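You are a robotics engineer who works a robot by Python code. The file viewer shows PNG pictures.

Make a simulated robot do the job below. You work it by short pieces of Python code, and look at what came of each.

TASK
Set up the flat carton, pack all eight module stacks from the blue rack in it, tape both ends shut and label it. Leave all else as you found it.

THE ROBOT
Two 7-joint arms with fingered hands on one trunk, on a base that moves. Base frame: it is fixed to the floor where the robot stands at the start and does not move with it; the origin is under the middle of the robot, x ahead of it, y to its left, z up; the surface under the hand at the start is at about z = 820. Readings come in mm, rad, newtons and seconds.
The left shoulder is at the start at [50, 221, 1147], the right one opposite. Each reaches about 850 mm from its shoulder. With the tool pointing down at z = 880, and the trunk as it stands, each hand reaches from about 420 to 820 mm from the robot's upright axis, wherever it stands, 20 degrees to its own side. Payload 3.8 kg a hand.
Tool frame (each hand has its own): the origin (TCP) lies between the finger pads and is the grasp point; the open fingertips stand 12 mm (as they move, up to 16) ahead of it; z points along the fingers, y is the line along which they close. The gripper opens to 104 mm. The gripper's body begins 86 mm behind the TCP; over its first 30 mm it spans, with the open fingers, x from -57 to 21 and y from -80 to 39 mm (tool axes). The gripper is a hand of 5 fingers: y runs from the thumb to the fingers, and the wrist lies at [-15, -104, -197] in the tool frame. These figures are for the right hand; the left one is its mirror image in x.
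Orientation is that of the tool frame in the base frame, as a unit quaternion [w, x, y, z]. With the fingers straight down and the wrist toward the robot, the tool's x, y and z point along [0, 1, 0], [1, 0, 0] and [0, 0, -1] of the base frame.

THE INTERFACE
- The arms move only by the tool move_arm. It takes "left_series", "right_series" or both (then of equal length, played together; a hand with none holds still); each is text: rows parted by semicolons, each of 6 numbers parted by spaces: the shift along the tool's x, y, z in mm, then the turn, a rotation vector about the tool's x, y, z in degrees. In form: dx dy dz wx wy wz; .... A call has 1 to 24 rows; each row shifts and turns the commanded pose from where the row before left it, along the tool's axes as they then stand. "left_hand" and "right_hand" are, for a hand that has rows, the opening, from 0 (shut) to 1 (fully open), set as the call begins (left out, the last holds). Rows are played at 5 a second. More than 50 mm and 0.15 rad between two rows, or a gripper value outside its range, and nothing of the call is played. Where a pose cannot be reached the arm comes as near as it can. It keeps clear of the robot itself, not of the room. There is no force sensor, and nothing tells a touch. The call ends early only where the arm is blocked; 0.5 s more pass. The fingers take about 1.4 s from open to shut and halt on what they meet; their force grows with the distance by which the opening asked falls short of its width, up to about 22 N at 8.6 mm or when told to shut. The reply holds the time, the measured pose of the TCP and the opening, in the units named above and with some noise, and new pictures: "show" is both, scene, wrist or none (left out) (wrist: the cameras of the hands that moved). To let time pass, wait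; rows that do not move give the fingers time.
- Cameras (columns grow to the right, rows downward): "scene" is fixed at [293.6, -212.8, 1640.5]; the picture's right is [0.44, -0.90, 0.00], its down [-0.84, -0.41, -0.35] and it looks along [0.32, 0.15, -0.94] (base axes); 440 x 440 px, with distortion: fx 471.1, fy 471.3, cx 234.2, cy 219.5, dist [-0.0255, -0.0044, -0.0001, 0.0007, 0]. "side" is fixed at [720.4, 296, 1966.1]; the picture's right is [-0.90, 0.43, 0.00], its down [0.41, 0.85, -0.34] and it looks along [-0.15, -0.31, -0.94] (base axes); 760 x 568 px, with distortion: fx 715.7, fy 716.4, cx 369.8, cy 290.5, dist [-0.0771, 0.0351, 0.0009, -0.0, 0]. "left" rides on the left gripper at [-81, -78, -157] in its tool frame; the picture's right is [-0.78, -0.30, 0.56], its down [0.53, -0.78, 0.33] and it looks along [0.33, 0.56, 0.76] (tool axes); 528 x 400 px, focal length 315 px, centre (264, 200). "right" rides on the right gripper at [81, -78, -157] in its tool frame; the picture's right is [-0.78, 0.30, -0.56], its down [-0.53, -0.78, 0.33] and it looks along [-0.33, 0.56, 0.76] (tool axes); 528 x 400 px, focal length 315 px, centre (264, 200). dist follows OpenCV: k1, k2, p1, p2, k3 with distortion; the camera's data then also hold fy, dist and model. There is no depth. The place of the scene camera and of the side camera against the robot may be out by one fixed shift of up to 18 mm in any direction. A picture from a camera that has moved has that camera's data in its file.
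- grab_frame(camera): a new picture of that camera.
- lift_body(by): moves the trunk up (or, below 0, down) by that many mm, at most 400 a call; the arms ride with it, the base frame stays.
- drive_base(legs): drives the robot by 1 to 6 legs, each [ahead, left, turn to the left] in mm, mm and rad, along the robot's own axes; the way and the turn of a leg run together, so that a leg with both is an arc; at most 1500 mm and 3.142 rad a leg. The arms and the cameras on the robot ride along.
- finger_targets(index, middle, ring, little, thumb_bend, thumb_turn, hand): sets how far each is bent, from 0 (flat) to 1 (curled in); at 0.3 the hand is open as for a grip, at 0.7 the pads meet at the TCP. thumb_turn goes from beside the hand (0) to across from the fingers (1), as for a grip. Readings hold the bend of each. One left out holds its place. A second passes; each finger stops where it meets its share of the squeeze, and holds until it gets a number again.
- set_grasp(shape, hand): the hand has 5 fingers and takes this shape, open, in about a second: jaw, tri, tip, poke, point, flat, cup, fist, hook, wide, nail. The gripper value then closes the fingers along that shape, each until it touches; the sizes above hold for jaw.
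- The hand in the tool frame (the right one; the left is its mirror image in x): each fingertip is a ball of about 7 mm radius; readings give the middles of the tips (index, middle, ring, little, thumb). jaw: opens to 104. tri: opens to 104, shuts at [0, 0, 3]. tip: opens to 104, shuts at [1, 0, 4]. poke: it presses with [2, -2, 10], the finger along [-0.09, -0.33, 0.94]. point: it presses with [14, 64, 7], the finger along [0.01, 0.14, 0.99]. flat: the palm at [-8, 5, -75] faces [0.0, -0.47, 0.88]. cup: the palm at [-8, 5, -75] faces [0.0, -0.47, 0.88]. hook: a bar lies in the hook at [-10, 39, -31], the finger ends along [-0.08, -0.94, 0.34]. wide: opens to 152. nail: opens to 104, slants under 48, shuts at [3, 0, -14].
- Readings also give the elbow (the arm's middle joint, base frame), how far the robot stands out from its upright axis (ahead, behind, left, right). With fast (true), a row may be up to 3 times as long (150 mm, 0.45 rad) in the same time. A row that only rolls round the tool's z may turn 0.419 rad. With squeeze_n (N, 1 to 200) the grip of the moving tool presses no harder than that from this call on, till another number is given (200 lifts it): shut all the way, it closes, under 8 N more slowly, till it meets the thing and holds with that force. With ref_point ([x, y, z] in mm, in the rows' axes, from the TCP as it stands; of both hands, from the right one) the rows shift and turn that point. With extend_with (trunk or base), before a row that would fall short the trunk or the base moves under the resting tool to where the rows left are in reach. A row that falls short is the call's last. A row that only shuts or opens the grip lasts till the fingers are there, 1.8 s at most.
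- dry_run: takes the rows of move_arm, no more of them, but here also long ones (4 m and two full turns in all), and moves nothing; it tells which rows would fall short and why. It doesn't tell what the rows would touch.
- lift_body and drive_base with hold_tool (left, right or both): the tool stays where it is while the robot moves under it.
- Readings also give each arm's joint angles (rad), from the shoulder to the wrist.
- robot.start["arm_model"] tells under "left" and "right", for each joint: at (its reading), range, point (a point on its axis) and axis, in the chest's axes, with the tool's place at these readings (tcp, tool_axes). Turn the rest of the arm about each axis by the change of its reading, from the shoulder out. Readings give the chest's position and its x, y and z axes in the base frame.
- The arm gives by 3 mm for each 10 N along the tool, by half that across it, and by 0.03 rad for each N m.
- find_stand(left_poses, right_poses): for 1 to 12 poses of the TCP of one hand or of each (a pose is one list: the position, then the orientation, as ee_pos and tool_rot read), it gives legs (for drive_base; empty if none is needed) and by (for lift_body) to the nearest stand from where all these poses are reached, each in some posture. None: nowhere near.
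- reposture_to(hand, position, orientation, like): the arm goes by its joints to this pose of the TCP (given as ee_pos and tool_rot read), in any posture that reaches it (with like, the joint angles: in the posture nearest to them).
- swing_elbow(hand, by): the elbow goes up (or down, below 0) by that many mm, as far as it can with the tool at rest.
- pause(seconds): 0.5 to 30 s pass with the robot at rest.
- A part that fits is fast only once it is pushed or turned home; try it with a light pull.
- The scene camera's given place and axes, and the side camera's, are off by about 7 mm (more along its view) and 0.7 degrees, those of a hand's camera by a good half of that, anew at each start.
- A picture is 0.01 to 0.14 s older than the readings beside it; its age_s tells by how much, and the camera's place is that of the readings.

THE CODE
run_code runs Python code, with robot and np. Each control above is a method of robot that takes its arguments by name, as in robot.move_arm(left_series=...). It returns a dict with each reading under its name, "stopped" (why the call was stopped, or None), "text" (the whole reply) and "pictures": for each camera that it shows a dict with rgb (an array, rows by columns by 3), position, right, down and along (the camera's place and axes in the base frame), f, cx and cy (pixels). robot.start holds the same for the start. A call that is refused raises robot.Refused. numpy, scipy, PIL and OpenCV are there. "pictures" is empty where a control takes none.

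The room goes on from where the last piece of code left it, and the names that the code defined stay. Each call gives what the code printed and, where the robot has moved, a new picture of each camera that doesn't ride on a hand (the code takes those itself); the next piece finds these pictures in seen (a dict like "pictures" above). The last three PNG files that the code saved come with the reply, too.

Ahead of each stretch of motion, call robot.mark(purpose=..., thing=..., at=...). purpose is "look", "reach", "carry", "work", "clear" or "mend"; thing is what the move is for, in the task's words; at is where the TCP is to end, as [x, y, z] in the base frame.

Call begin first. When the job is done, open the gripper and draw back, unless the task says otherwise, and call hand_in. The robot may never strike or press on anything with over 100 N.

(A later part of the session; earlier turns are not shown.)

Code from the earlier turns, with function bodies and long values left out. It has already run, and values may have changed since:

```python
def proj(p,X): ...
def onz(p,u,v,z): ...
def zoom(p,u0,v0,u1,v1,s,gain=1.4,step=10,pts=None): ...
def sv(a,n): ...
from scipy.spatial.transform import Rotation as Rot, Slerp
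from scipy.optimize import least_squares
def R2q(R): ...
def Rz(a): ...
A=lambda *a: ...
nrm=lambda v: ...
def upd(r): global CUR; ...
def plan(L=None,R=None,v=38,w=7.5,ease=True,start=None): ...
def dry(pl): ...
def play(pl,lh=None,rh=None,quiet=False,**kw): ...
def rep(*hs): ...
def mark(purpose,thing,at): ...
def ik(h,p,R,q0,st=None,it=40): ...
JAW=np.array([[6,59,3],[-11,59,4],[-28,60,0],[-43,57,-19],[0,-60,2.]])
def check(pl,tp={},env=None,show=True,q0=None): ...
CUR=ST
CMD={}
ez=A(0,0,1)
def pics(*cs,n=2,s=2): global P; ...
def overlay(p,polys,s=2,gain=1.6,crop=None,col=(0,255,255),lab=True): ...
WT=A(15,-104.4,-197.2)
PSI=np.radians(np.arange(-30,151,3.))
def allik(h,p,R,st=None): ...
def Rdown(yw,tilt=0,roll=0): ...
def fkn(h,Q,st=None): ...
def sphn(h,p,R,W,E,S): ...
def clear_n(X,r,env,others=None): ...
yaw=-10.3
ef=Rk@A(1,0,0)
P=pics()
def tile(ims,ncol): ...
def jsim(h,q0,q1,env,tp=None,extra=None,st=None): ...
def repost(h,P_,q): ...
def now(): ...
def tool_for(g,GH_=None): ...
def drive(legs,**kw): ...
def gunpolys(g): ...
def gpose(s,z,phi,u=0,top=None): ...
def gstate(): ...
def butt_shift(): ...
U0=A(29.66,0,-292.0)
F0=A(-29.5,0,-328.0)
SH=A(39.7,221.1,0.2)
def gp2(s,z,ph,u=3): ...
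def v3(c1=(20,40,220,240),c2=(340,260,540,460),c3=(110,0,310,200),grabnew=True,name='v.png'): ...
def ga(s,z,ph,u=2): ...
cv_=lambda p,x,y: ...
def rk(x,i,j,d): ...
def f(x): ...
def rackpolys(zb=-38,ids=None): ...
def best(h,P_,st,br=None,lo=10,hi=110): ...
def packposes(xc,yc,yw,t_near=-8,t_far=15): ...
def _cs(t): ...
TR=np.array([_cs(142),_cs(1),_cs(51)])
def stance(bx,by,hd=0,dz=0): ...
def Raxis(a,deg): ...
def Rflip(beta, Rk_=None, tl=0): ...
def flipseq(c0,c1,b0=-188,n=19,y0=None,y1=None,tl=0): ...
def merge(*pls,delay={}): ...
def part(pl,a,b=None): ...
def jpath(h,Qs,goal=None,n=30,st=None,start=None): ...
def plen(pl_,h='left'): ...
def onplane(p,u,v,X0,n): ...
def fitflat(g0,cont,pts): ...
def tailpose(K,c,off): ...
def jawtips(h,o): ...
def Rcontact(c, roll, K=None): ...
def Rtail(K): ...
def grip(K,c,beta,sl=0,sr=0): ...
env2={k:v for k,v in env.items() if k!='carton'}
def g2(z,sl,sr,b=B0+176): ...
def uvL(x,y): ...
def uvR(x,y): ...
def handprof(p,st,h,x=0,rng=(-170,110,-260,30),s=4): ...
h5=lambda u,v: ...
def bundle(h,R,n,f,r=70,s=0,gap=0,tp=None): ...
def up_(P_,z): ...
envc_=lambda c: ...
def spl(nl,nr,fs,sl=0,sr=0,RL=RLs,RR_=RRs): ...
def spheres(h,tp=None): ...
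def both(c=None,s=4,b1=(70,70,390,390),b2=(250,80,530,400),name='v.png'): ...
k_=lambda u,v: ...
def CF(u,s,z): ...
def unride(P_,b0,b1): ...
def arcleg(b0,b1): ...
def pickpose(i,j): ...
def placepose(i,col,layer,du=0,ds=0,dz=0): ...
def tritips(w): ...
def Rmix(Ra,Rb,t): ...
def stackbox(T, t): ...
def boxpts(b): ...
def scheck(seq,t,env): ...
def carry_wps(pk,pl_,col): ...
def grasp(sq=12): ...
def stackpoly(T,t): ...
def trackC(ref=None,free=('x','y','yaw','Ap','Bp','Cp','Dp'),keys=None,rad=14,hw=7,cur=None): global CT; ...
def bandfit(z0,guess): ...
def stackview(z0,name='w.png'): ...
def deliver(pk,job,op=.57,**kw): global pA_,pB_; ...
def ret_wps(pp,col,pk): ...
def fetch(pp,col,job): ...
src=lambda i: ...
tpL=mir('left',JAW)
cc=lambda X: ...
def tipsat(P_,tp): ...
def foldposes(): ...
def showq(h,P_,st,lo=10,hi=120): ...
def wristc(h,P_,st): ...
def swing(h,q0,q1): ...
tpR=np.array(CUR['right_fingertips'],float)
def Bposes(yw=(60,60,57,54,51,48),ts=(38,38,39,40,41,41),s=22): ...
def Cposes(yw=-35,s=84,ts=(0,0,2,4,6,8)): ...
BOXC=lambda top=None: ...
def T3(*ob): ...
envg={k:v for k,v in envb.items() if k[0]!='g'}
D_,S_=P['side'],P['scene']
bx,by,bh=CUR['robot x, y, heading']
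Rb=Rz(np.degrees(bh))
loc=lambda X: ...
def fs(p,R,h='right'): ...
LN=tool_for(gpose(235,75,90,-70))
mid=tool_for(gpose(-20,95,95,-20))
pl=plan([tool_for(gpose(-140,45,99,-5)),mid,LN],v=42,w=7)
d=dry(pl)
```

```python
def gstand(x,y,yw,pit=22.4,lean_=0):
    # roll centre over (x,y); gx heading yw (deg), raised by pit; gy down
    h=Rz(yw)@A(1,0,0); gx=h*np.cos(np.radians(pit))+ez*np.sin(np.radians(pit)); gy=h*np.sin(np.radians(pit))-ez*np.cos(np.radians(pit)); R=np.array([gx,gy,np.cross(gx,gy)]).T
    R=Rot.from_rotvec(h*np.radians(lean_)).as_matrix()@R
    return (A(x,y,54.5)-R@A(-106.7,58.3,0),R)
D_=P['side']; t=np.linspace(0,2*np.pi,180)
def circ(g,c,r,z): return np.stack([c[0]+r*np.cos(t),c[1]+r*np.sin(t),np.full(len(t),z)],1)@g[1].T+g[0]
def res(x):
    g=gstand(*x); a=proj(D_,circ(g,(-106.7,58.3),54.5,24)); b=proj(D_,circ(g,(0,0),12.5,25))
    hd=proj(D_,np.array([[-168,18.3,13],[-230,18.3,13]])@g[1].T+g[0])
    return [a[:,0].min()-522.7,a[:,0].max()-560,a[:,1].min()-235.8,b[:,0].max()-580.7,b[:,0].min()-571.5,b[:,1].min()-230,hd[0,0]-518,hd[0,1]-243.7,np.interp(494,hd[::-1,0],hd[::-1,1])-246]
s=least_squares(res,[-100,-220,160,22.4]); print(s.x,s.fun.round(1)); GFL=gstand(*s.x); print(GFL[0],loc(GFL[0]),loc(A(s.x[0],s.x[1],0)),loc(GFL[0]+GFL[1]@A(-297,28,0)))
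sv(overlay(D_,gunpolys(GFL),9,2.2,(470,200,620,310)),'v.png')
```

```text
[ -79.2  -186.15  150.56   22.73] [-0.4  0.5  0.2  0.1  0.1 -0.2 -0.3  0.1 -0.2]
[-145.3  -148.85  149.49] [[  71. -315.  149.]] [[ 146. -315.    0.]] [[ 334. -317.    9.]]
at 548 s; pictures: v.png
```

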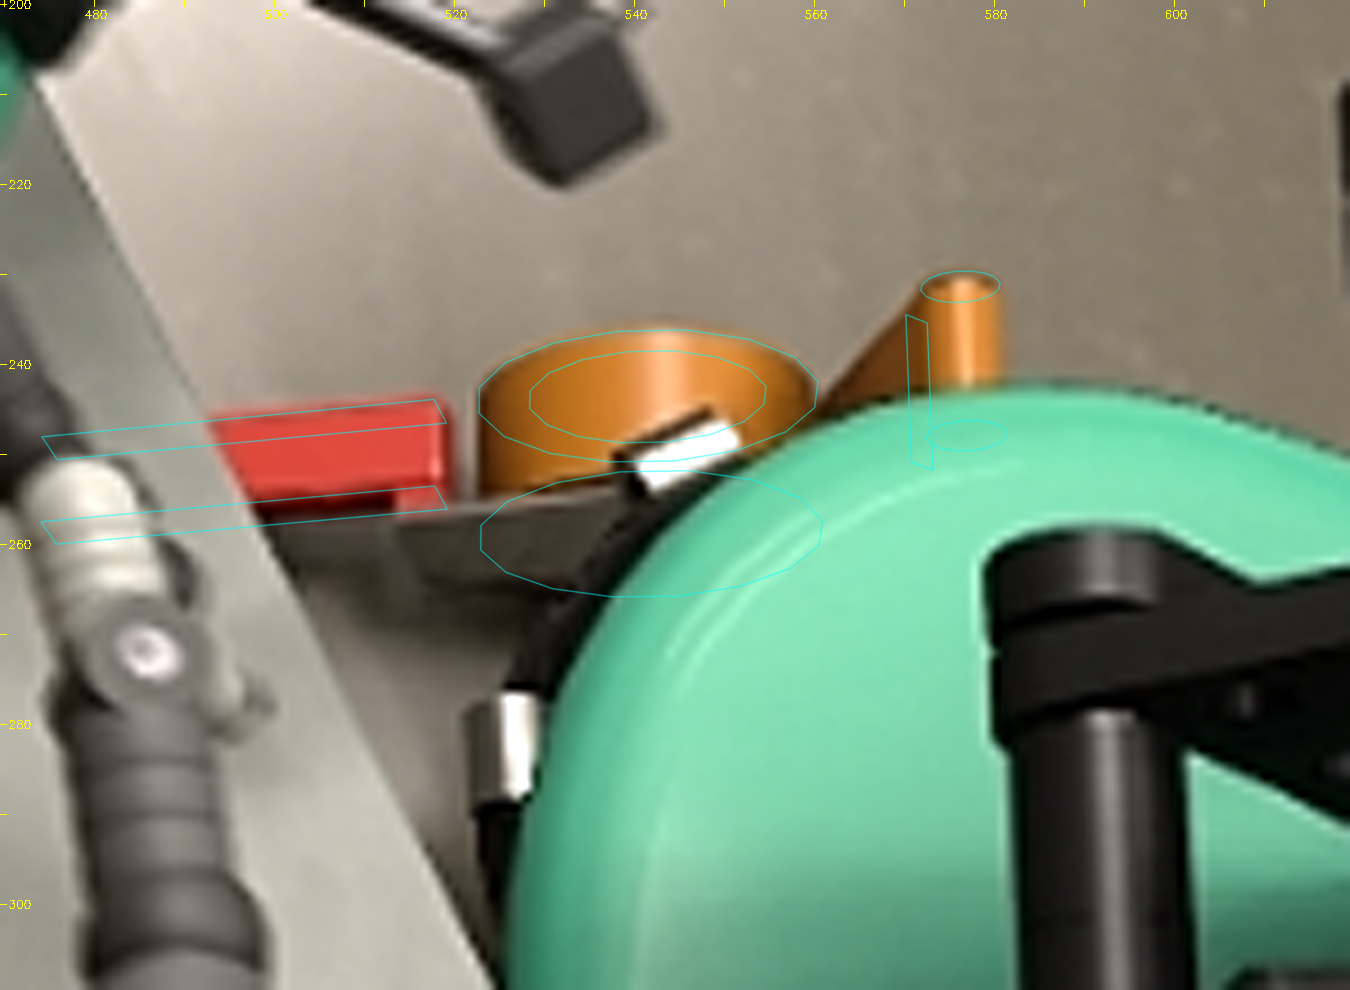

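View /workdir/runs/start0/v.png

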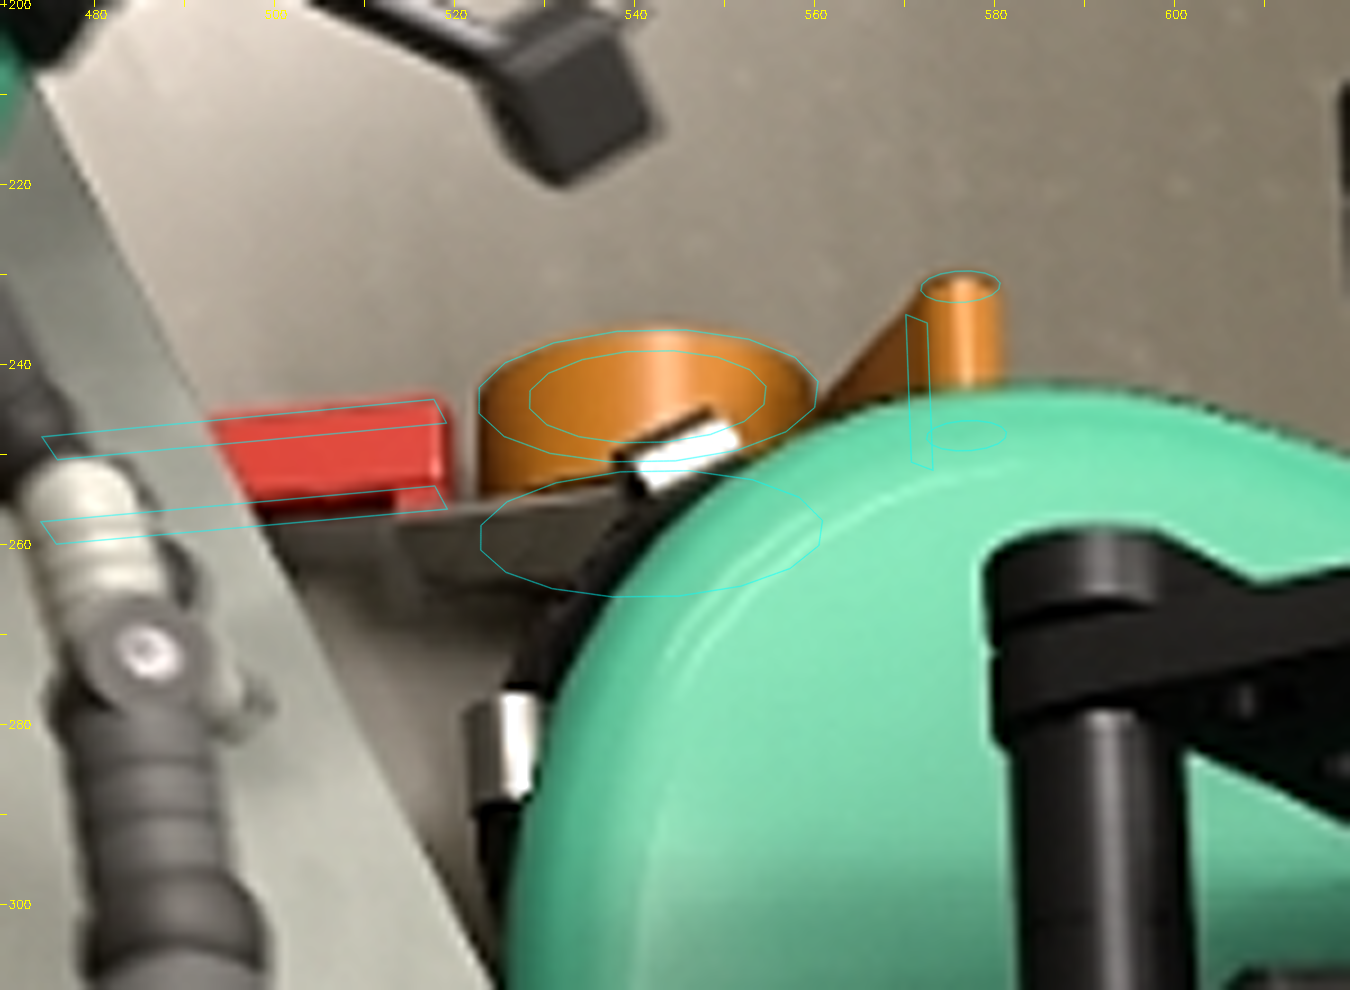

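```python
hd=np.degrees(bh)
def floorgrasp(g,z=85,tilt=-10,off=-8):
    h=nrm(g[1][:,0]*A(1,1,0)); c=g[0]+g[1]@A(-106.7,58.3,-1.5); yw=np.degrees(np.arctan2(g[1][1,2],g[1][0,2]))
    p=c+h*off; p[2]=z; return (p,Rdown(yw,tilt))
GRF=floorgrasp(GFL); print(GRF[0])
def wr_(h,P_): return P_[0]+P_[1]@(WT if h=='left' else WT*A(-1,1,1))
def shoulder(h,st): return np.array(st['chest position'])+np.array(st['chest axes']).T@(SH*A(1,1 if h=='left' else -1,1))
for dx,dy in ((0,50),(-20,60),(-40,50),(-40,70)):
    b=A(bx,by,0)+Rb@A(dx,dy,0); st=stance(b[0],b[1],hd,-224)
    print(dx,dy,[round(np.linalg.norm(wr_('right',floorgrasp(GFL,85,t))-shoulder('right',st))) for t in (0,-6,-10,-15,-20)])
b=A(bx,by,0)+Rb@A(-20,60,0); st=stance(b[0],b[1],hd,-224)
print(np.linalg.norm(U0)+np.linalg.norm(F0))
for z in (90,110,150,250,350):
    Q,M,El=allik('right',*floorgrasp(GFL,z,-12),st); print(z); 
    for ps in (-30,0,30,60,90): i=np.abs(PSI-np.radians(ps)).argmin(); print('   ',ps,Q[i,0].round(2),Q[i,1].round(2)[4:],loc(El[i])[0])
```

```text
[ -71.5  -188.78   85.  ]
0 50 [631, 623, 619, 617, 616]
-20 60 [632, 625, 621, 619, 619]
-40 50 [633, 625, 621, 619, 618]
-40 70 [635, 627, 624, 622, 622]
622.826425430716
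90
    -30 [ 0.32 -0.02  0.67  0.51 -1.21 -0.28  2.08] [ 1.93  0.28 -1.06] [  86. -175.  620.]
    0 [ 0.26  0.11  0.17  0.51 -0.88 -0.38  2.27] [ 2.26  0.38 -0.87] [  76. -198.  623.]
    30 [ 0.28  0.24 -0.34  0.51 -0.57 -0.46  2.5 ] [ 2.57  0.46 -0.64] [  79. -222.  627.]
    60 [ 0.36  0.36 -0.87  0.51 -0.28 -0.51  2.74] [ 2.87  0.51 -0.41] [  94. -242.  630.]
    90 [ 0.49  0.42 -1.42  0.51  0.02 -0.53  2.98] [-3.12  0.53 -0.16] [ 117. -252.  633.]
110
    -30 [ 0.21 -0.11  0.67  0.79 -0.84 -0.34  1.69] [ 2.3   0.34 -1.45] [  52. -148.  624.]
    0 [ 0.12  0.08  0.19  0.79 -0.67 -0.47  2.04] [ 2.47  0.47 -1.1 ] [  34. -191.  630.]
    30 [ 0.13  0.29 -0.29  0.79 -0.45 -0.58  2.36] [ 2.69  0.58 -0.79] [  39. -238.  638.]
    60 [ 0.25  0.47 -0.82  0.79 -0.22 -0.64  2.67] [ 2.92  0.64 -0.47] [  67. -275.  645.]
    90 [ 0.47  0.57 -1.41  0.79  0.02 -0.66  2.98] [-3.12  0.66 -0.16] [ 110. -293.  650.]
150
    -30 [ 0.07 -0.21  0.66  1.13 -0.57 -0.47  1.4 ] [ 2.57  0.47 -1.74] [  15. -117.  638.]
    0 [-0.05  0.05  0.22  1.13 -0.5  -0.6   1.84] [ 2.64  0.6  -1.3 ] [ -15. -183.  647.]
    30 [-0.05  0.35 -0.22  1.13 -0.36 -0.72  2.23] [ 2.78  0.72 -0.91] [  -7. -254.  659.]
    60 [ 0.1   0.61 -0.72  1.13 -0.18 -0.79  2.6 ] [ 2.97  0.79 -0.54] [  35. -312.  671.]
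    90 [ 0.42  0.76 -1.37  1.13  0.02 -0.81  2.97] [-3.12  0.81 -0.17] [ 101. -340.  680.]
250
    -30 [-0.15 -0.38  0.63  1.68 -0.35 -0.71  1.11] [ 2.8   0.71 -2.03] [-36. -69. 674.]
    0 [-0.33 -0.01  0.27  1.68 -0.33 -0.84  1.61] [ 2.81  0.84 -1.53] [ -83. -166.  690.]
    30 [-0.38  0.4  -0.05  1.68 -0.25 -0.94  2.07] [ 2.9   0.94 -1.08] [ -75. -272.  713.]
    60 [-0.25  0.79 -0.45  1.68 -0.12 -1.01  2.5 ] [ 3.02  1.01 -0.64] [ -15. -360.  735.]
    90 [ 0.25  1.08 -1.2   1.68  0.03 -1.03  2.94] [-3.11  1.03 -0.21] [  83. -405.  751.]
350
    -30 [-0.3  -0.51  0.61  2.1  -0.24 -0.92  0.95] [ 2.9   0.92 -2.19] [-60. -35. 709.]
    0 [-0.53 -0.08  0.32  2.1  -0.23 -1.02  1.46] [ 2.91  1.02 -1.68] [-123. -147.  733.]
    30 [-0.63  0.38  0.12  2.1  -0.16 -1.11  1.94] [ 2.98  1.11 -1.2 ] [-119. -273.  766.]
    60 [-0.63  0.86 -0.11  2.1  -0.06 -1.16  2.41] [ 3.08  1.16 -0.73] [ -52. -380.  800.]
    90 [-0.25  1.3  -0.68  2.1   0.05 -1.16  2.88] [-3.09  1.16 -0.26] [  63. -438.  826.]
at 548 s; pictures: none, as the robot has not moved
```

```python
def robenv(b=None,dz=0):
    b=b or CUR['robot x, y, heading']; R=Rz(np.degrees(b[2])); o=A(b[0],b[1],0)
    return {'base':(o+R@A(-60,0,110),R,A(290,295,110)),'link':(o+R@A(0,0,500),R,A(170,130,300)),'chest':(o+R@A(10-dz*.4,0,1165+dz),R,A(118,150,285))}
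envr={**{k:v for k,v in env2.items() if k[0]!='g'},'carton':BOXC(),**robenv()}
r0=CMD['right']; R1=(r0[0]+ez*50-ef*10,r0[1]); R2=(A(225,-175,975),Rdown(yaw+40,24))
pl=plan(R=[R1,(A(350,-105,975),Rmix(r0[1],R2[1],.5)),R2],v=[18,38,40],w=7); o=check(pl,{'right':tpR},envr); print(dry(pl))
HOVF=(A(bx,by,0)+Rb@A(175,-385,620),floorgrasp(GFL,85,-16)[1]); Q,M,El=allik('right',*HOVF)
for ps in (10,25,40):
    i=np.abs(PSI-np.radians(ps)).argmin(); print(ps,Q[i,0].round(2),M[i,0].round(2),loc(El[i])); jsim('right',o['right'][-1],Q[i,0],envr,JAW)
```

```text
right 12 rows, ik err 19.6 q [ 0.16  0.09  0.27  2.47 -2.24  1.67  2.69] {'carton': (2, 'tip', 0), 'chest': (12, 'forearm', 4)}
hand-hand 230 at row 3
every row is in reach
10 [-0.66 -0.02  0.39  2.16 -0.1  -1.3   1.32] 0.35 [[-137. -225.  922.]]
path [[228.0, -180.0, 961.0], [268.0, -169.0, 1014.0], [267.0, -224.0, 1058.0], [228.0, -329.0, 1029.0], [148.0, -412.0, 905.0], [34.0, -394.0, 737.0], [-88.0, -261.0, 620.0]]
clear [57. 55. 53. 50. 47. 44. 41. 37. 35. 32. 30. 28. 30.]
25 [-0.74  0.2   0.3   2.16 -0.01 -1.31  1.55] 0.35 [[-148. -288.  942.]]
path [[228.0, -180.0, 961.0], [265.0, -161.0, 1008.0], [268.0, -205.0, 1048.0], [240.0, -302.0, 1021.0], [172.0, -387.0, 900.0], [56.0, -379.0, 734.0], [-88.0, -261.0, 620.0]]
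clear [57. 60. 63. 65. 67. 69. 71. 74. 77. 79. 82. 87. 93.]
40 [-0.8   0.44  0.21  2.16  0.07 -1.3   1.77] 0.35 [[-142. -350.  968.]]
path [[228.0, -180.0, 961.0], [262.0, -154.0, 1002.0], [267.0, -186.0, 1039.0], [249.0, -275.0, 1013.0], [192.0, -359.0, 895.0], [77.0, -362.0, 730.0], [-88.0, -261.0, 620.0]]
clear [ 57.  65.  73.  80.  88.  95. 103. 111. 102. 127. 135. 142. 144.]
at 550 s; pictures: scene, side
```

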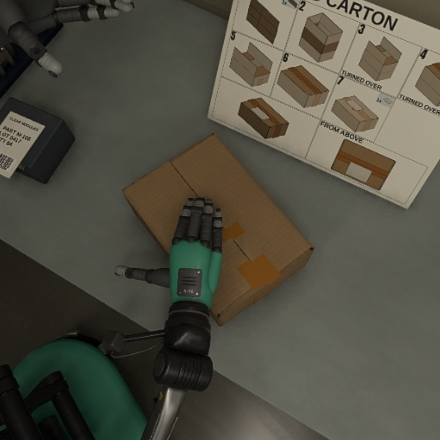

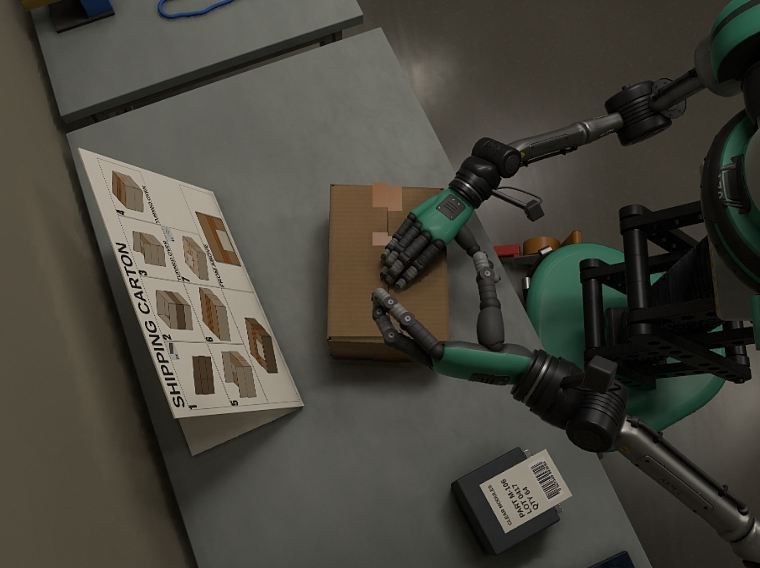

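```python
R2=(A(318,-185,985),Rdown(yaw+46,36))
pl=plan(R=[R1,R2],v=[18,38],w=7); o=check(pl,{'right':tpR},envr); d=dry(pl); print(d); assert 'every' in d
qH=Q[np.abs(PSI-np.radians(33)).argmin(),0]
mark('mend','tape gun',HOVF[0]); play(pl)
r=upd(robot.set_grasp(shape='jaw',hand='right')); rep('right')
jsim('right',np.array(CUR['right_joint angles']),qH,envr,JAW)
pics(); sv(tile([zoom(P['scene'],110,120,330,340,4.5,1.9),zoom(P['side'],310,160,470,370,4.5,1.9)],2),'w.png')
```

```text
right 10 rows, ik err 0.0 q [ 0.29  0.22  0.12  2.21 -2.07  1.31  2.6 ] {'carton': (2, 'tip', 0), 'chest': (22, 'forearm', 3)}
hand-hand 232 at row 3
every row is in reach
right t=555.0 pos [ 316.8 -185.   985.7] err [-1.2  0.   0.7] rot err [ 0.17 -0.11  0.2 ] w 135.3 bend [0.28, 0.28, 0.28, 0.32, 0.33, 0.13] q [ 0.27  0.43  0.05  2.21 -1.96  1.14  2.68]
right t=556.0 pos [ 317.5 -186.6  985.2] err [-0.5 -1.6  0.2] rot err [ 0.08 -0.05  0.18] w 101.5 bend [0.31, 0.3, 0.3, 0.32, 0.3, 0.97] q [ 0.27  0.44  0.05  2.21 -1.96  1.14  2.68]
path [[317.0, -186.0, 986.0], [322.0, -181.0, 1018.0], [309.0, -239.0, 1024.0], [269.0, -326.0, 965.0], [187.0, -384.0, 843.0], [60.0, -364.0, 705.0], [-88.0, -261.0, 620.0]]
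clear [ 91.  97.  93. 100. 115. 130. 102.  76.  91. 130. 129. 128. 130.]
at 558 s; pictures: scene, side, w.png
```

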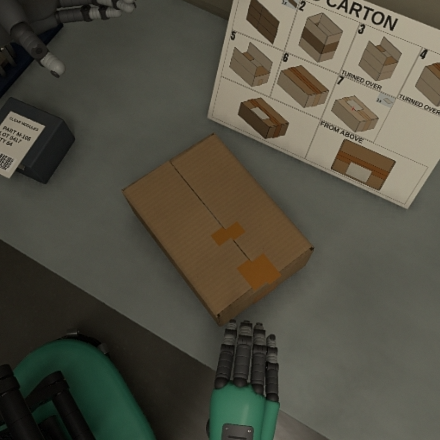

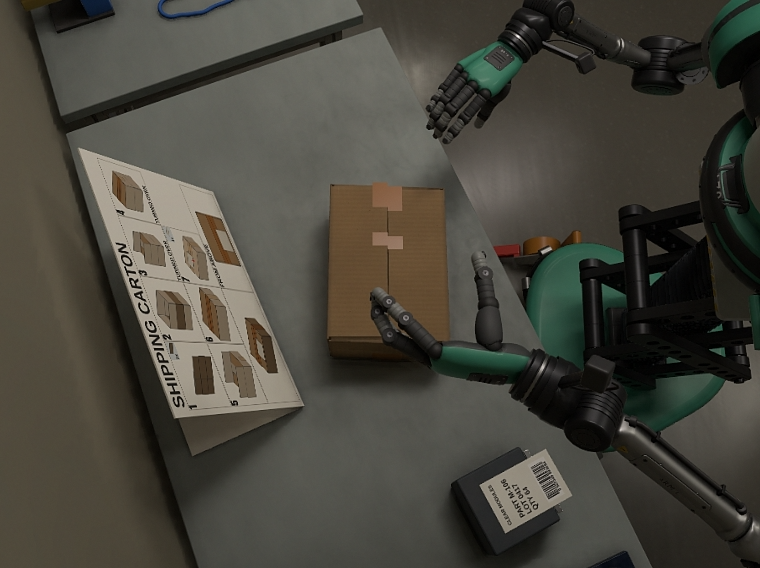

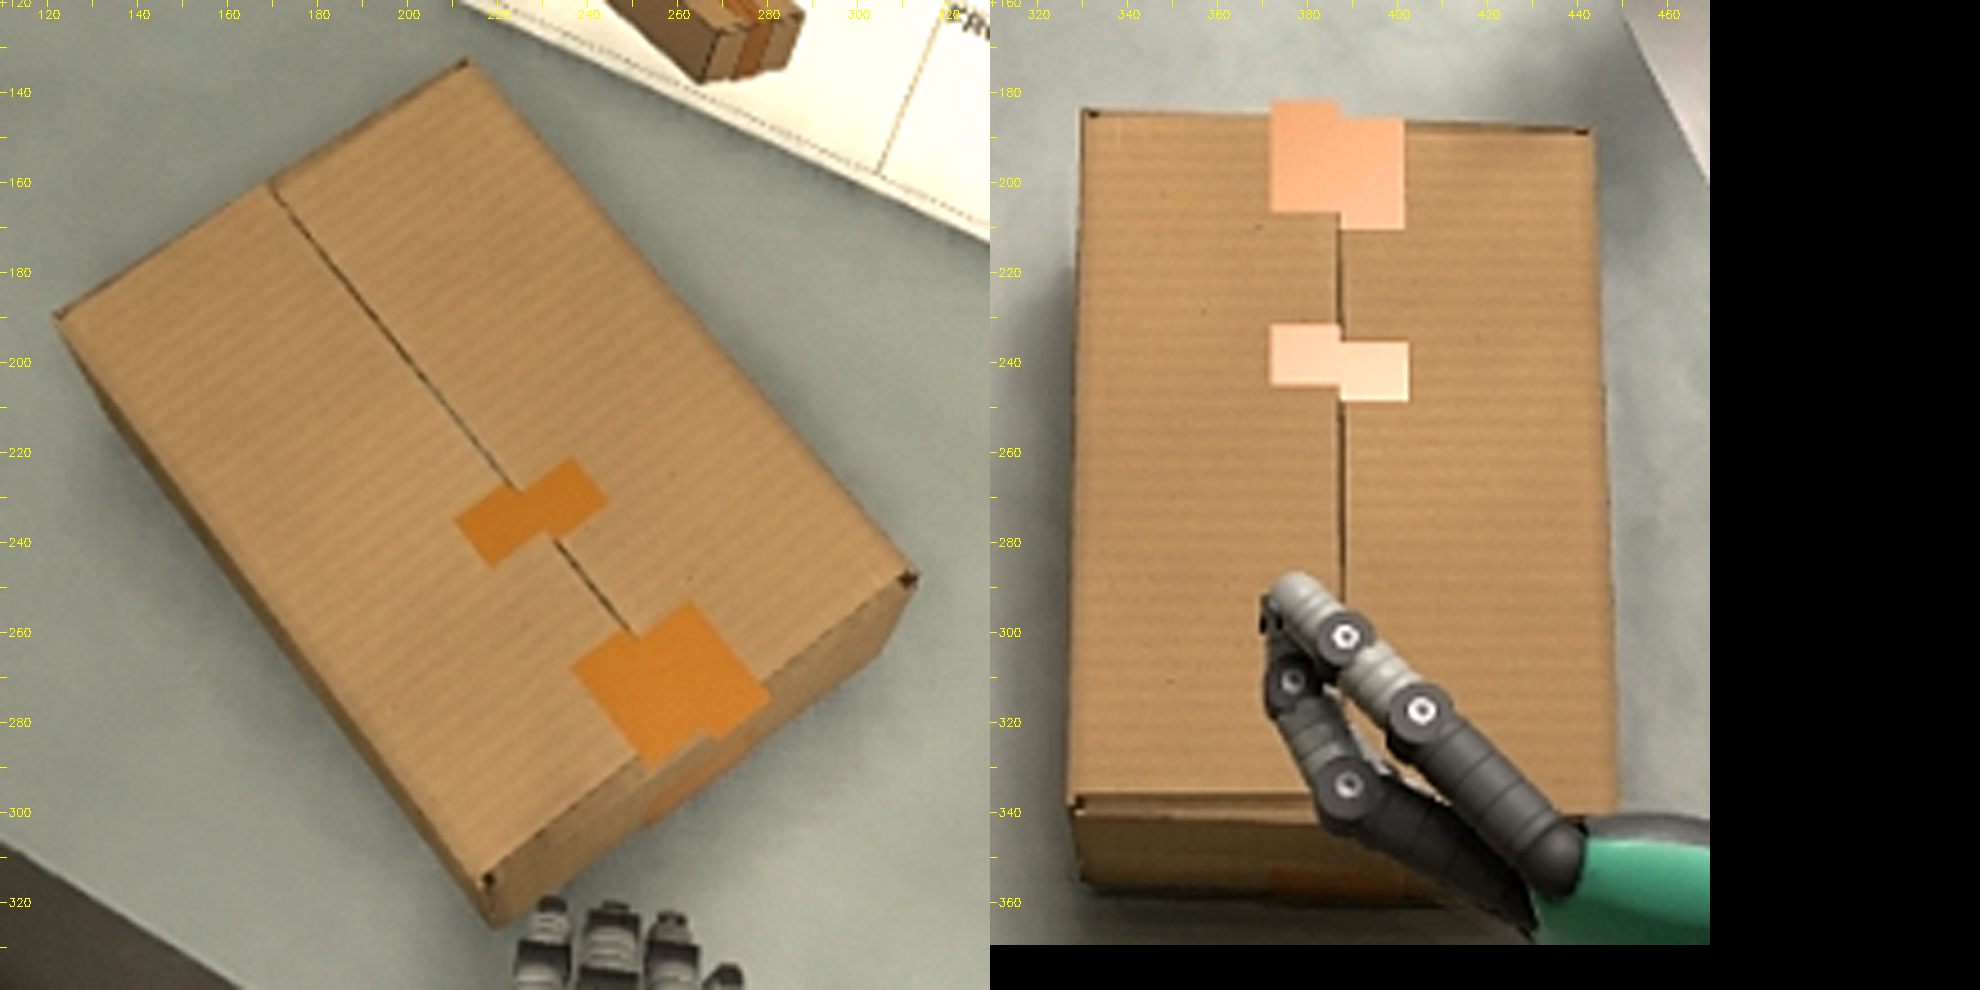

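```python
r=repost('right',HOVF,qH); print(CUR['right_elbow'])
pics(n=3); gp=gunpolys(GFL)
sv(overlay(P['right'],gp,3,2.2),'w.png')
```

```text
right t=563.0 pos [ -87.1 -260.7  620.2] err [ 1.09 -0.05  0.19] rot err [-0.06  0.06  0.08] w 101.6 bend [0.31, 0.3, 0.3, 0.3, 0.3, 0.97] q [-0.77  0.3   0.26  2.16  0.02 -1.3   1.65]
[-335.7, -42.6, 954.9]
at 566 s; pictures: scene, side, w.png
```

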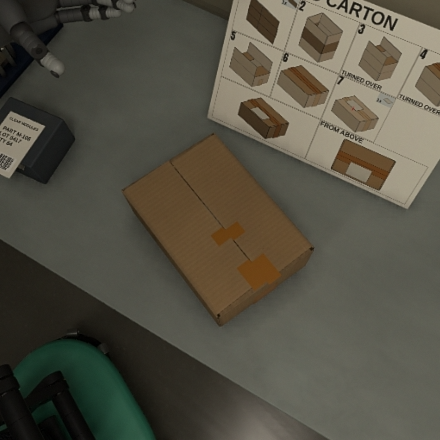

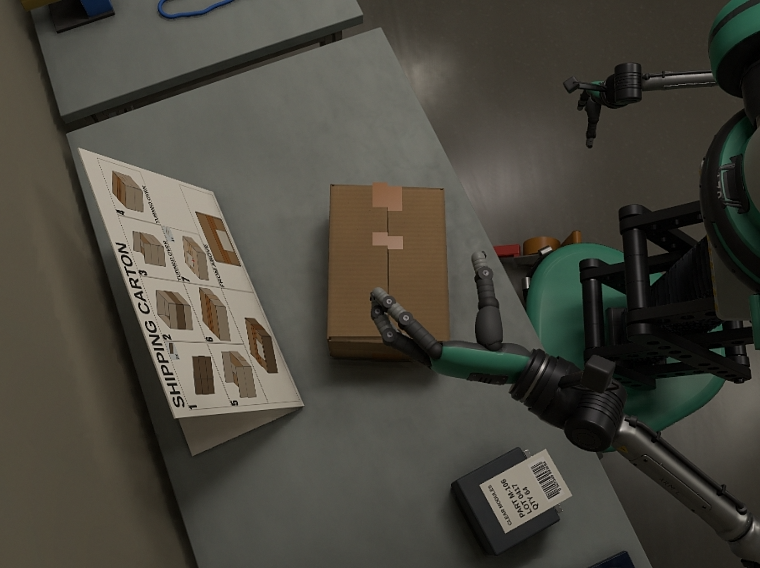

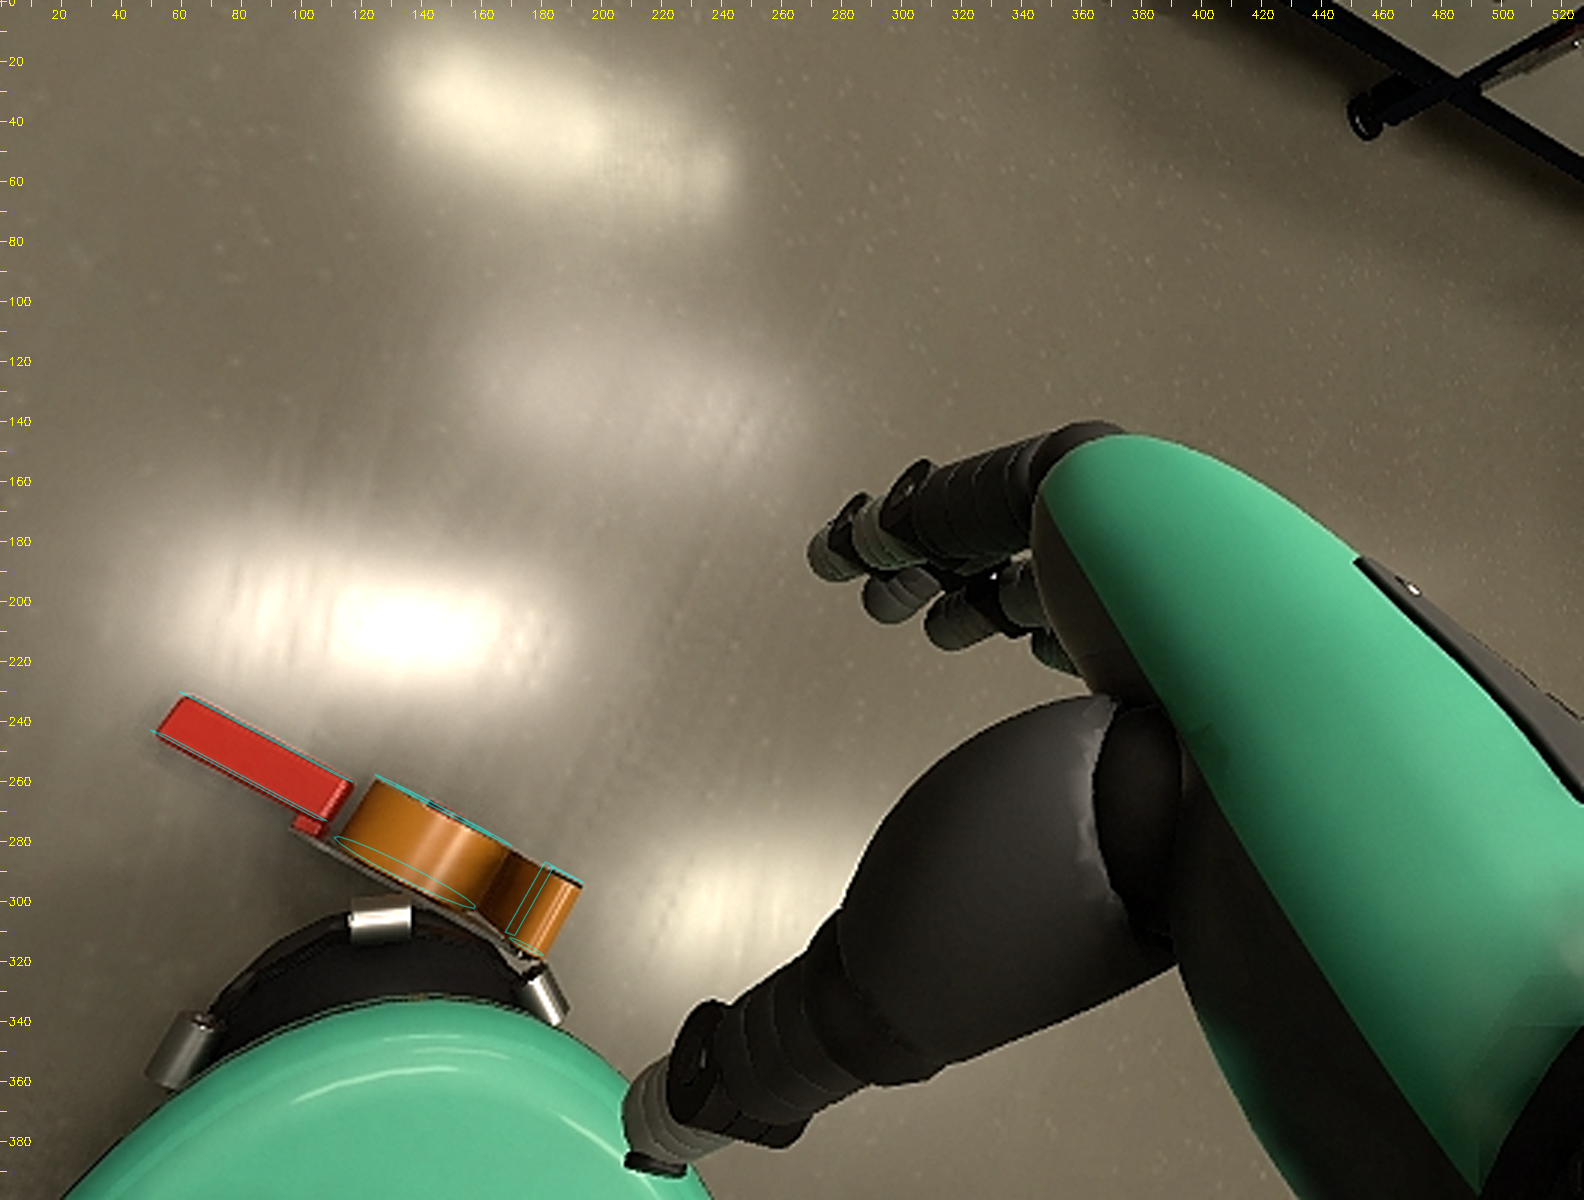

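```python
b1=A(bx,by,0)+Rb@A(-29,50,0); stL=stance(b1[0],b1[1],hd,-224); print(b1,CUR['left_elbow'])
Q,M,El=allik('left',*CMD['left']); i0=np.linalg.norm(El-CUR['left_elbow'],axis=1).argmin(); print('psi now',np.degrees(PSI[i0]))
for dz in (0,-224):
    PL=(CMD['left'][0]+Rb@A(-29,50,0)+ez*dz,CMD['left'][1]); Q,M,El=allik('left',*PL,stL); print(dz,PL[0])
    for ps in (20,45,70,95):
        i=np.abs(PSI-np.radians(ps)).argmin(); p,R,W,E=fkn('left',Q[i:i+1,0],stL); X,r=sphn('left',p,R,W,E,spheres('left',tpL)[0])
        print('  ',ps,M[i].round(2),Q[i,0].round(2),El[i].round(),{k:round(clear_n(X,r,{k:v})[0]) for k,v in envr.items() if k in('table','disp','rack','carton','board')})
print(shoulder('left',stL),shoulder('right',stL))
```

```text
[-56.81 218.59   0.  ] [278.4, 563.2, 1146.1]
psi now 69.0
0 [ 541.27  151.44 1243.65]
   20 [0.19 0.19] [ 2.78  1.31 -1.37  1.82  1.74 -0.83  1.82] [359. 556. 985.] {'table': 115, 'disp': 138, 'board': 282, 'rack': 40, 'carton': 291}
   45 [0.69 0.69] [ 2.03  1.08 -0.42  1.82  1.45 -1.14  1.83] [415. 499. 935.] {'table': 65, 'disp': 55, 'board': 282, 'rack': -11, 'carton': 291}
   70 [0.56 0.56] [ 1.89  0.74 -0.07  1.82  1.19 -1.45  1.75] [449. 417. 906.] {'table': 36, 'disp': -33, 'board': 282, 'rack': 17, 'carton': 267}
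   95 [0.26 0.26] [ 1.91  0.35  0.18  1.82  0.87 -1.75  1.57] [454. 311. 903.] {'table': 33, 'disp': -45, 'board': 282, 'rack': 121, 'carton': 164}
-224 [ 541.27  151.44 1019.65]
   20 [0.19 0.19] [ 0.46  1.14  0.55  2.33  1.35 -0.68  1.74] [314. 577. 804.] {'table': -24, 'disp': 27, 'board': 190, 'rack': -29, 'carton': 102}
   45 [0.19 0.19] [-0.75  1.38  1.58  2.33  1.43 -0.32  1.88] [281. 619. 903.] {'table': 61, 'disp': 55, 'board': 190, 'rack': 17, 'carton': 102}
   70 [-0.77 -0.77] [-1.93  1.14  2.6   2.33 -1.26 -0.05 -1.5 ] [ 246.  614. 1010.] {'table': 133, 'disp': 55, 'board': 190, 'rack': 81, 'carton': 102}
   95 [-1.12 -1.12] [-2.27  0.73  2.74  2.33 -1.41 -0.45 -1.11] [ 213.  555. 1116.] {'table': 133, 'disp': 55, 'board': 190, 'rack': 116, 'carton': 102}
[163.04 349.98 912.06] [-50.12 -37.45 912.06]
at 566 s; pictures: none, as the robot has not moved
```

```python
def ride(h,P_,q,dzs=(0,-56,-112,-168,-224),b=b1,keep=False,tp=None):
    for dz in dzs:
        st=stance(b[0],b[1],hd,dz); Pz=(P_[0]+ez*(0 if keep else dz),P_[1]); q,e=ik(h,*Pz,q,st)
        p,R,W,E=fkn(h,q[None],st); X,r=sphn(h,p,R,W,E,spheres(h,tp)[0])
        print('  ',dz,round(e,1),q.round(2),E[0].round(),{k:round(clear_n(X,r,{k:v})[0]) for k,v in envr.items() if k in('table','disp','rack','carton','board')})
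sft=Rb@A(-29,50,0)
ride('left',(CMD['left'][0]+sft,CMD['left'][1]),np.array(CUR['left_joint angles']),tp=tpL)
Q,M,El=allik('left',*CMD['left'])
for ps in (70,85,100): i=np.abs(PSI-np.radians(ps)).argmin(); print(ps,M[i].round(2),Q[i,0].round(2),El[i].round())
for d in (A(0,0,120),A(-60,60,100),A(-120,150,80)):
    Pn=(CMD['left'][0]+d,CMD['left'][1]); q,e=ik('left',*Pn,CUR['left_joint angles']); print(d,e); ride('left',(Pn[0]+sft,Pn[1]),q,tp=tpL)
```

```text
0 0.1 [ 1.42  1.51 -1.01  2.08  1.34 -0.25  1.9 ] [ 272.  621. 1149.] {'table': 289, 'disp': 278, 'board': 283, 'rack': 225, 'carton': 291}
   -56 0.0 [ 1.45  1.58 -0.97  2.14  1.34 -0.24  1.93] [ 274.  623. 1096.] {'table': 238, 'disp': 223, 'board': 259, 'rack': 176, 'carton': 240}
   -112 0.1 [ 1.49  1.65 -0.93  2.2   1.34 -0.22  1.97] [ 273.  624. 1046.] {'table': 190, 'disp': 167, 'board': 236, 'rack': 133, 'carton': 192}
   -168 0.1 [ 1.54  1.74 -0.88  2.26  1.37 -0.19  1.99] [270. 624. 998.] {'table': 147, 'disp': 111, 'board': 213, 'rack': 92, 'carton': 148}
   -224 0.2 [ 1.6   1.84 -0.84  2.33  1.42 -0.14  2.  ] [264. 622. 955.] {'table': 111, 'disp': 55, 'board': 190, 'rack': 51, 'carton': 102}
70 [0.43 0.43] [ 1.05  1.51 -0.63  2.09  1.34 -0.27  1.88] [ 276.  562. 1142.]
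85 [-1.84 -1.84] [-2.99  1.38 -2.98  2.09  1.02 -0.07  2.36] [ 262.  565. 1206.]
100 [-1.78 -1.78] [-2.93  1.14  3.13  2.09 -1.28 -0.15 -1.47] [ 246.  551. 1268.]
[  0.   0. 120.] 0.019906393957209428
   0 0.0 [ 1.68  1.33 -0.91  1.89  1.54 -0.61  1.77] [ 309.  586. 1161.] {'table': 294, 'disp': 293, 'board': 342, 'rack': 224, 'carton': 405}
   -56 0.0 [ 1.72  1.37 -0.87  1.95  1.54 -0.62  1.8 ] [ 316.  587. 1102.] {'table': 235, 'disp': 248, 'board': 312, 'rack': 165, 'carton': 352}
   -112 0.0 [ 1.77  1.42 -0.81  2.    1.56 -0.63  1.82] [ 322.  589. 1044.] {'table': 176, 'disp': 204, 'board': 286, 'rack': 108, 'carton': 299}
   -168 0.0 [ 1.83  1.48 -0.75  2.06  1.59 -0.64  1.84] [327. 590. 986.] {'table': 118, 'disp': 161, 'board': 263, 'rack': 53, 'carton': 247}
   -224 0.1 [ 1.88  1.55 -0.69  2.11  1.63 -0.63  1.85] [329. 591. 930.] {'table': 63, 'disp': 119, 'board': 239, 'rack': 9, 'carton': 198}
[-60.  60. 100.] 0.0292249425290712
   0 0.0 [ 1.59  1.69 -0.85  2.15  1.8  -0.49  1.68] [ 225.  650. 1168.] {'table': 322, 'disp': 357, 'board': 397, 'rack': 263, 'carton': 395}
   -56 0.0 [ 1.64  1.76 -0.81  2.19  1.87 -0.48  1.67] [ 223.  649. 1113.] {'table': 272, 'disp': 311, 'board': 372, 'rack': 218, 'carton': 343}
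   -112 0.0 [ 1.72  1.83 -0.79  2.23  1.95 -0.47  1.63] [ 219.  647. 1058.] {'table': 224, 'disp': 265, 'board': 349, 'rack': 178, 'carton': 292}
   -168 0.1 [ 1.83  1.91 -0.78  2.27  2.04 -0.47  1.59] [ 215.  643. 1001.] {'table': 179, 'disp': 214, 'board': 326, 'rack': 144, 'carton': 244}
   -224 0.1 [ 1.98  1.98 -0.79  2.31  2.13 -0.48  1.55] [212. 638. 940.] {'table': 137, 'disp': 159, 'board': 304, 'rack': 106, 'carton': 199}
[-120.  150.   80.] 0.016393873062665196
   0 0.1 [ 1.58  2.22 -0.91  2.3   2.76 -0.45  0.88] [  79.  679. 1186.] {'table': 410, 'disp': 368, 'board': 473, 'rack': 358, 'carton': 411}
   -56 0.0 [ 1.71  2.26 -0.92  2.32  2.76 -0.5   0.9 ] [  79.  670. 1118.] {'table': 354, 'disp': 312, 'board': 451, 'rack': 304, 'carton': 365}
   -112 0.1 [ 1.85  2.31 -0.93  2.35  2.76 -0.55  0.92] [  80.  659. 1048.] {'table': 299, 'disp': 256, 'board': 430, 'rack': 251, 'carton': 320}
   -168 0.1 [ 2.01  2.37 -0.94  2.37  2.76 -0.61  0.95] [ 83. 647. 977.] {'table': 245, 'disp': 200, 'board': 409, 'rack': 197, 'carton': 277}
   -224 0.1 [ 2.18  2.42 -0.94  2.38  2.76 -0.67  0.98] [ 87. 633. 903.] {'table': 192, 'disp': 144, 'board': 388, 'rack': 142, 'carton': 240}
at 566 s; pictures: none, as the robot has not moved
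```

```python
mark('mend','tape gun',GRF[0])
r=drive([[-29,50,0]])
pics(n=3); sv(overlay(P['right'],gunpolys(GFL),3,2.2),'w.png')
```

```text
None ['trunk travel left (down, up): [-224.0, 232.0]', 'robot x, y, heading: [-52.3, 214.6, -0.503]', 'stands out: [623.0, 376.0, 577.0, 470.0]', 'chest position: [-43.3, 209.6, 1151.5]', 'chest axes: [[0.8666, -0.4783, -0.1422], [0.4833, 0.8755, 0.0007], [0.1241, -0.0693, 0.9898]]']
csync left [ 0.96 54.72 -0.13] 0.35
csync right [-0.03 56.07  0.13] 0.16
left t=567.6 pos [ 542.8  145.1 1241.8] err [-0.73 -3.27 -1.72] rot err [0.09 0.09 0.02] w 97.3 bend [0.3, 0.3, 0.3, 0.3, 0.35, 0.97] q [ 1.42  1.51 -1.01  2.08  1.3  -0.26  1.93]
right t=567.6 pos [ -87.8 -206.   620.2] err [ 0.43 -1.42  0.07] rot err [-0.1  -0.08 -0.05] w 101.6 bend [0.31, 0.3, 0.3, 0.3, 0.3, 0.97] q [-0.76  0.31  0.26  2.16  0.02 -1.31  1.65]
at 571 s; pictures: scene, side, w.png
```

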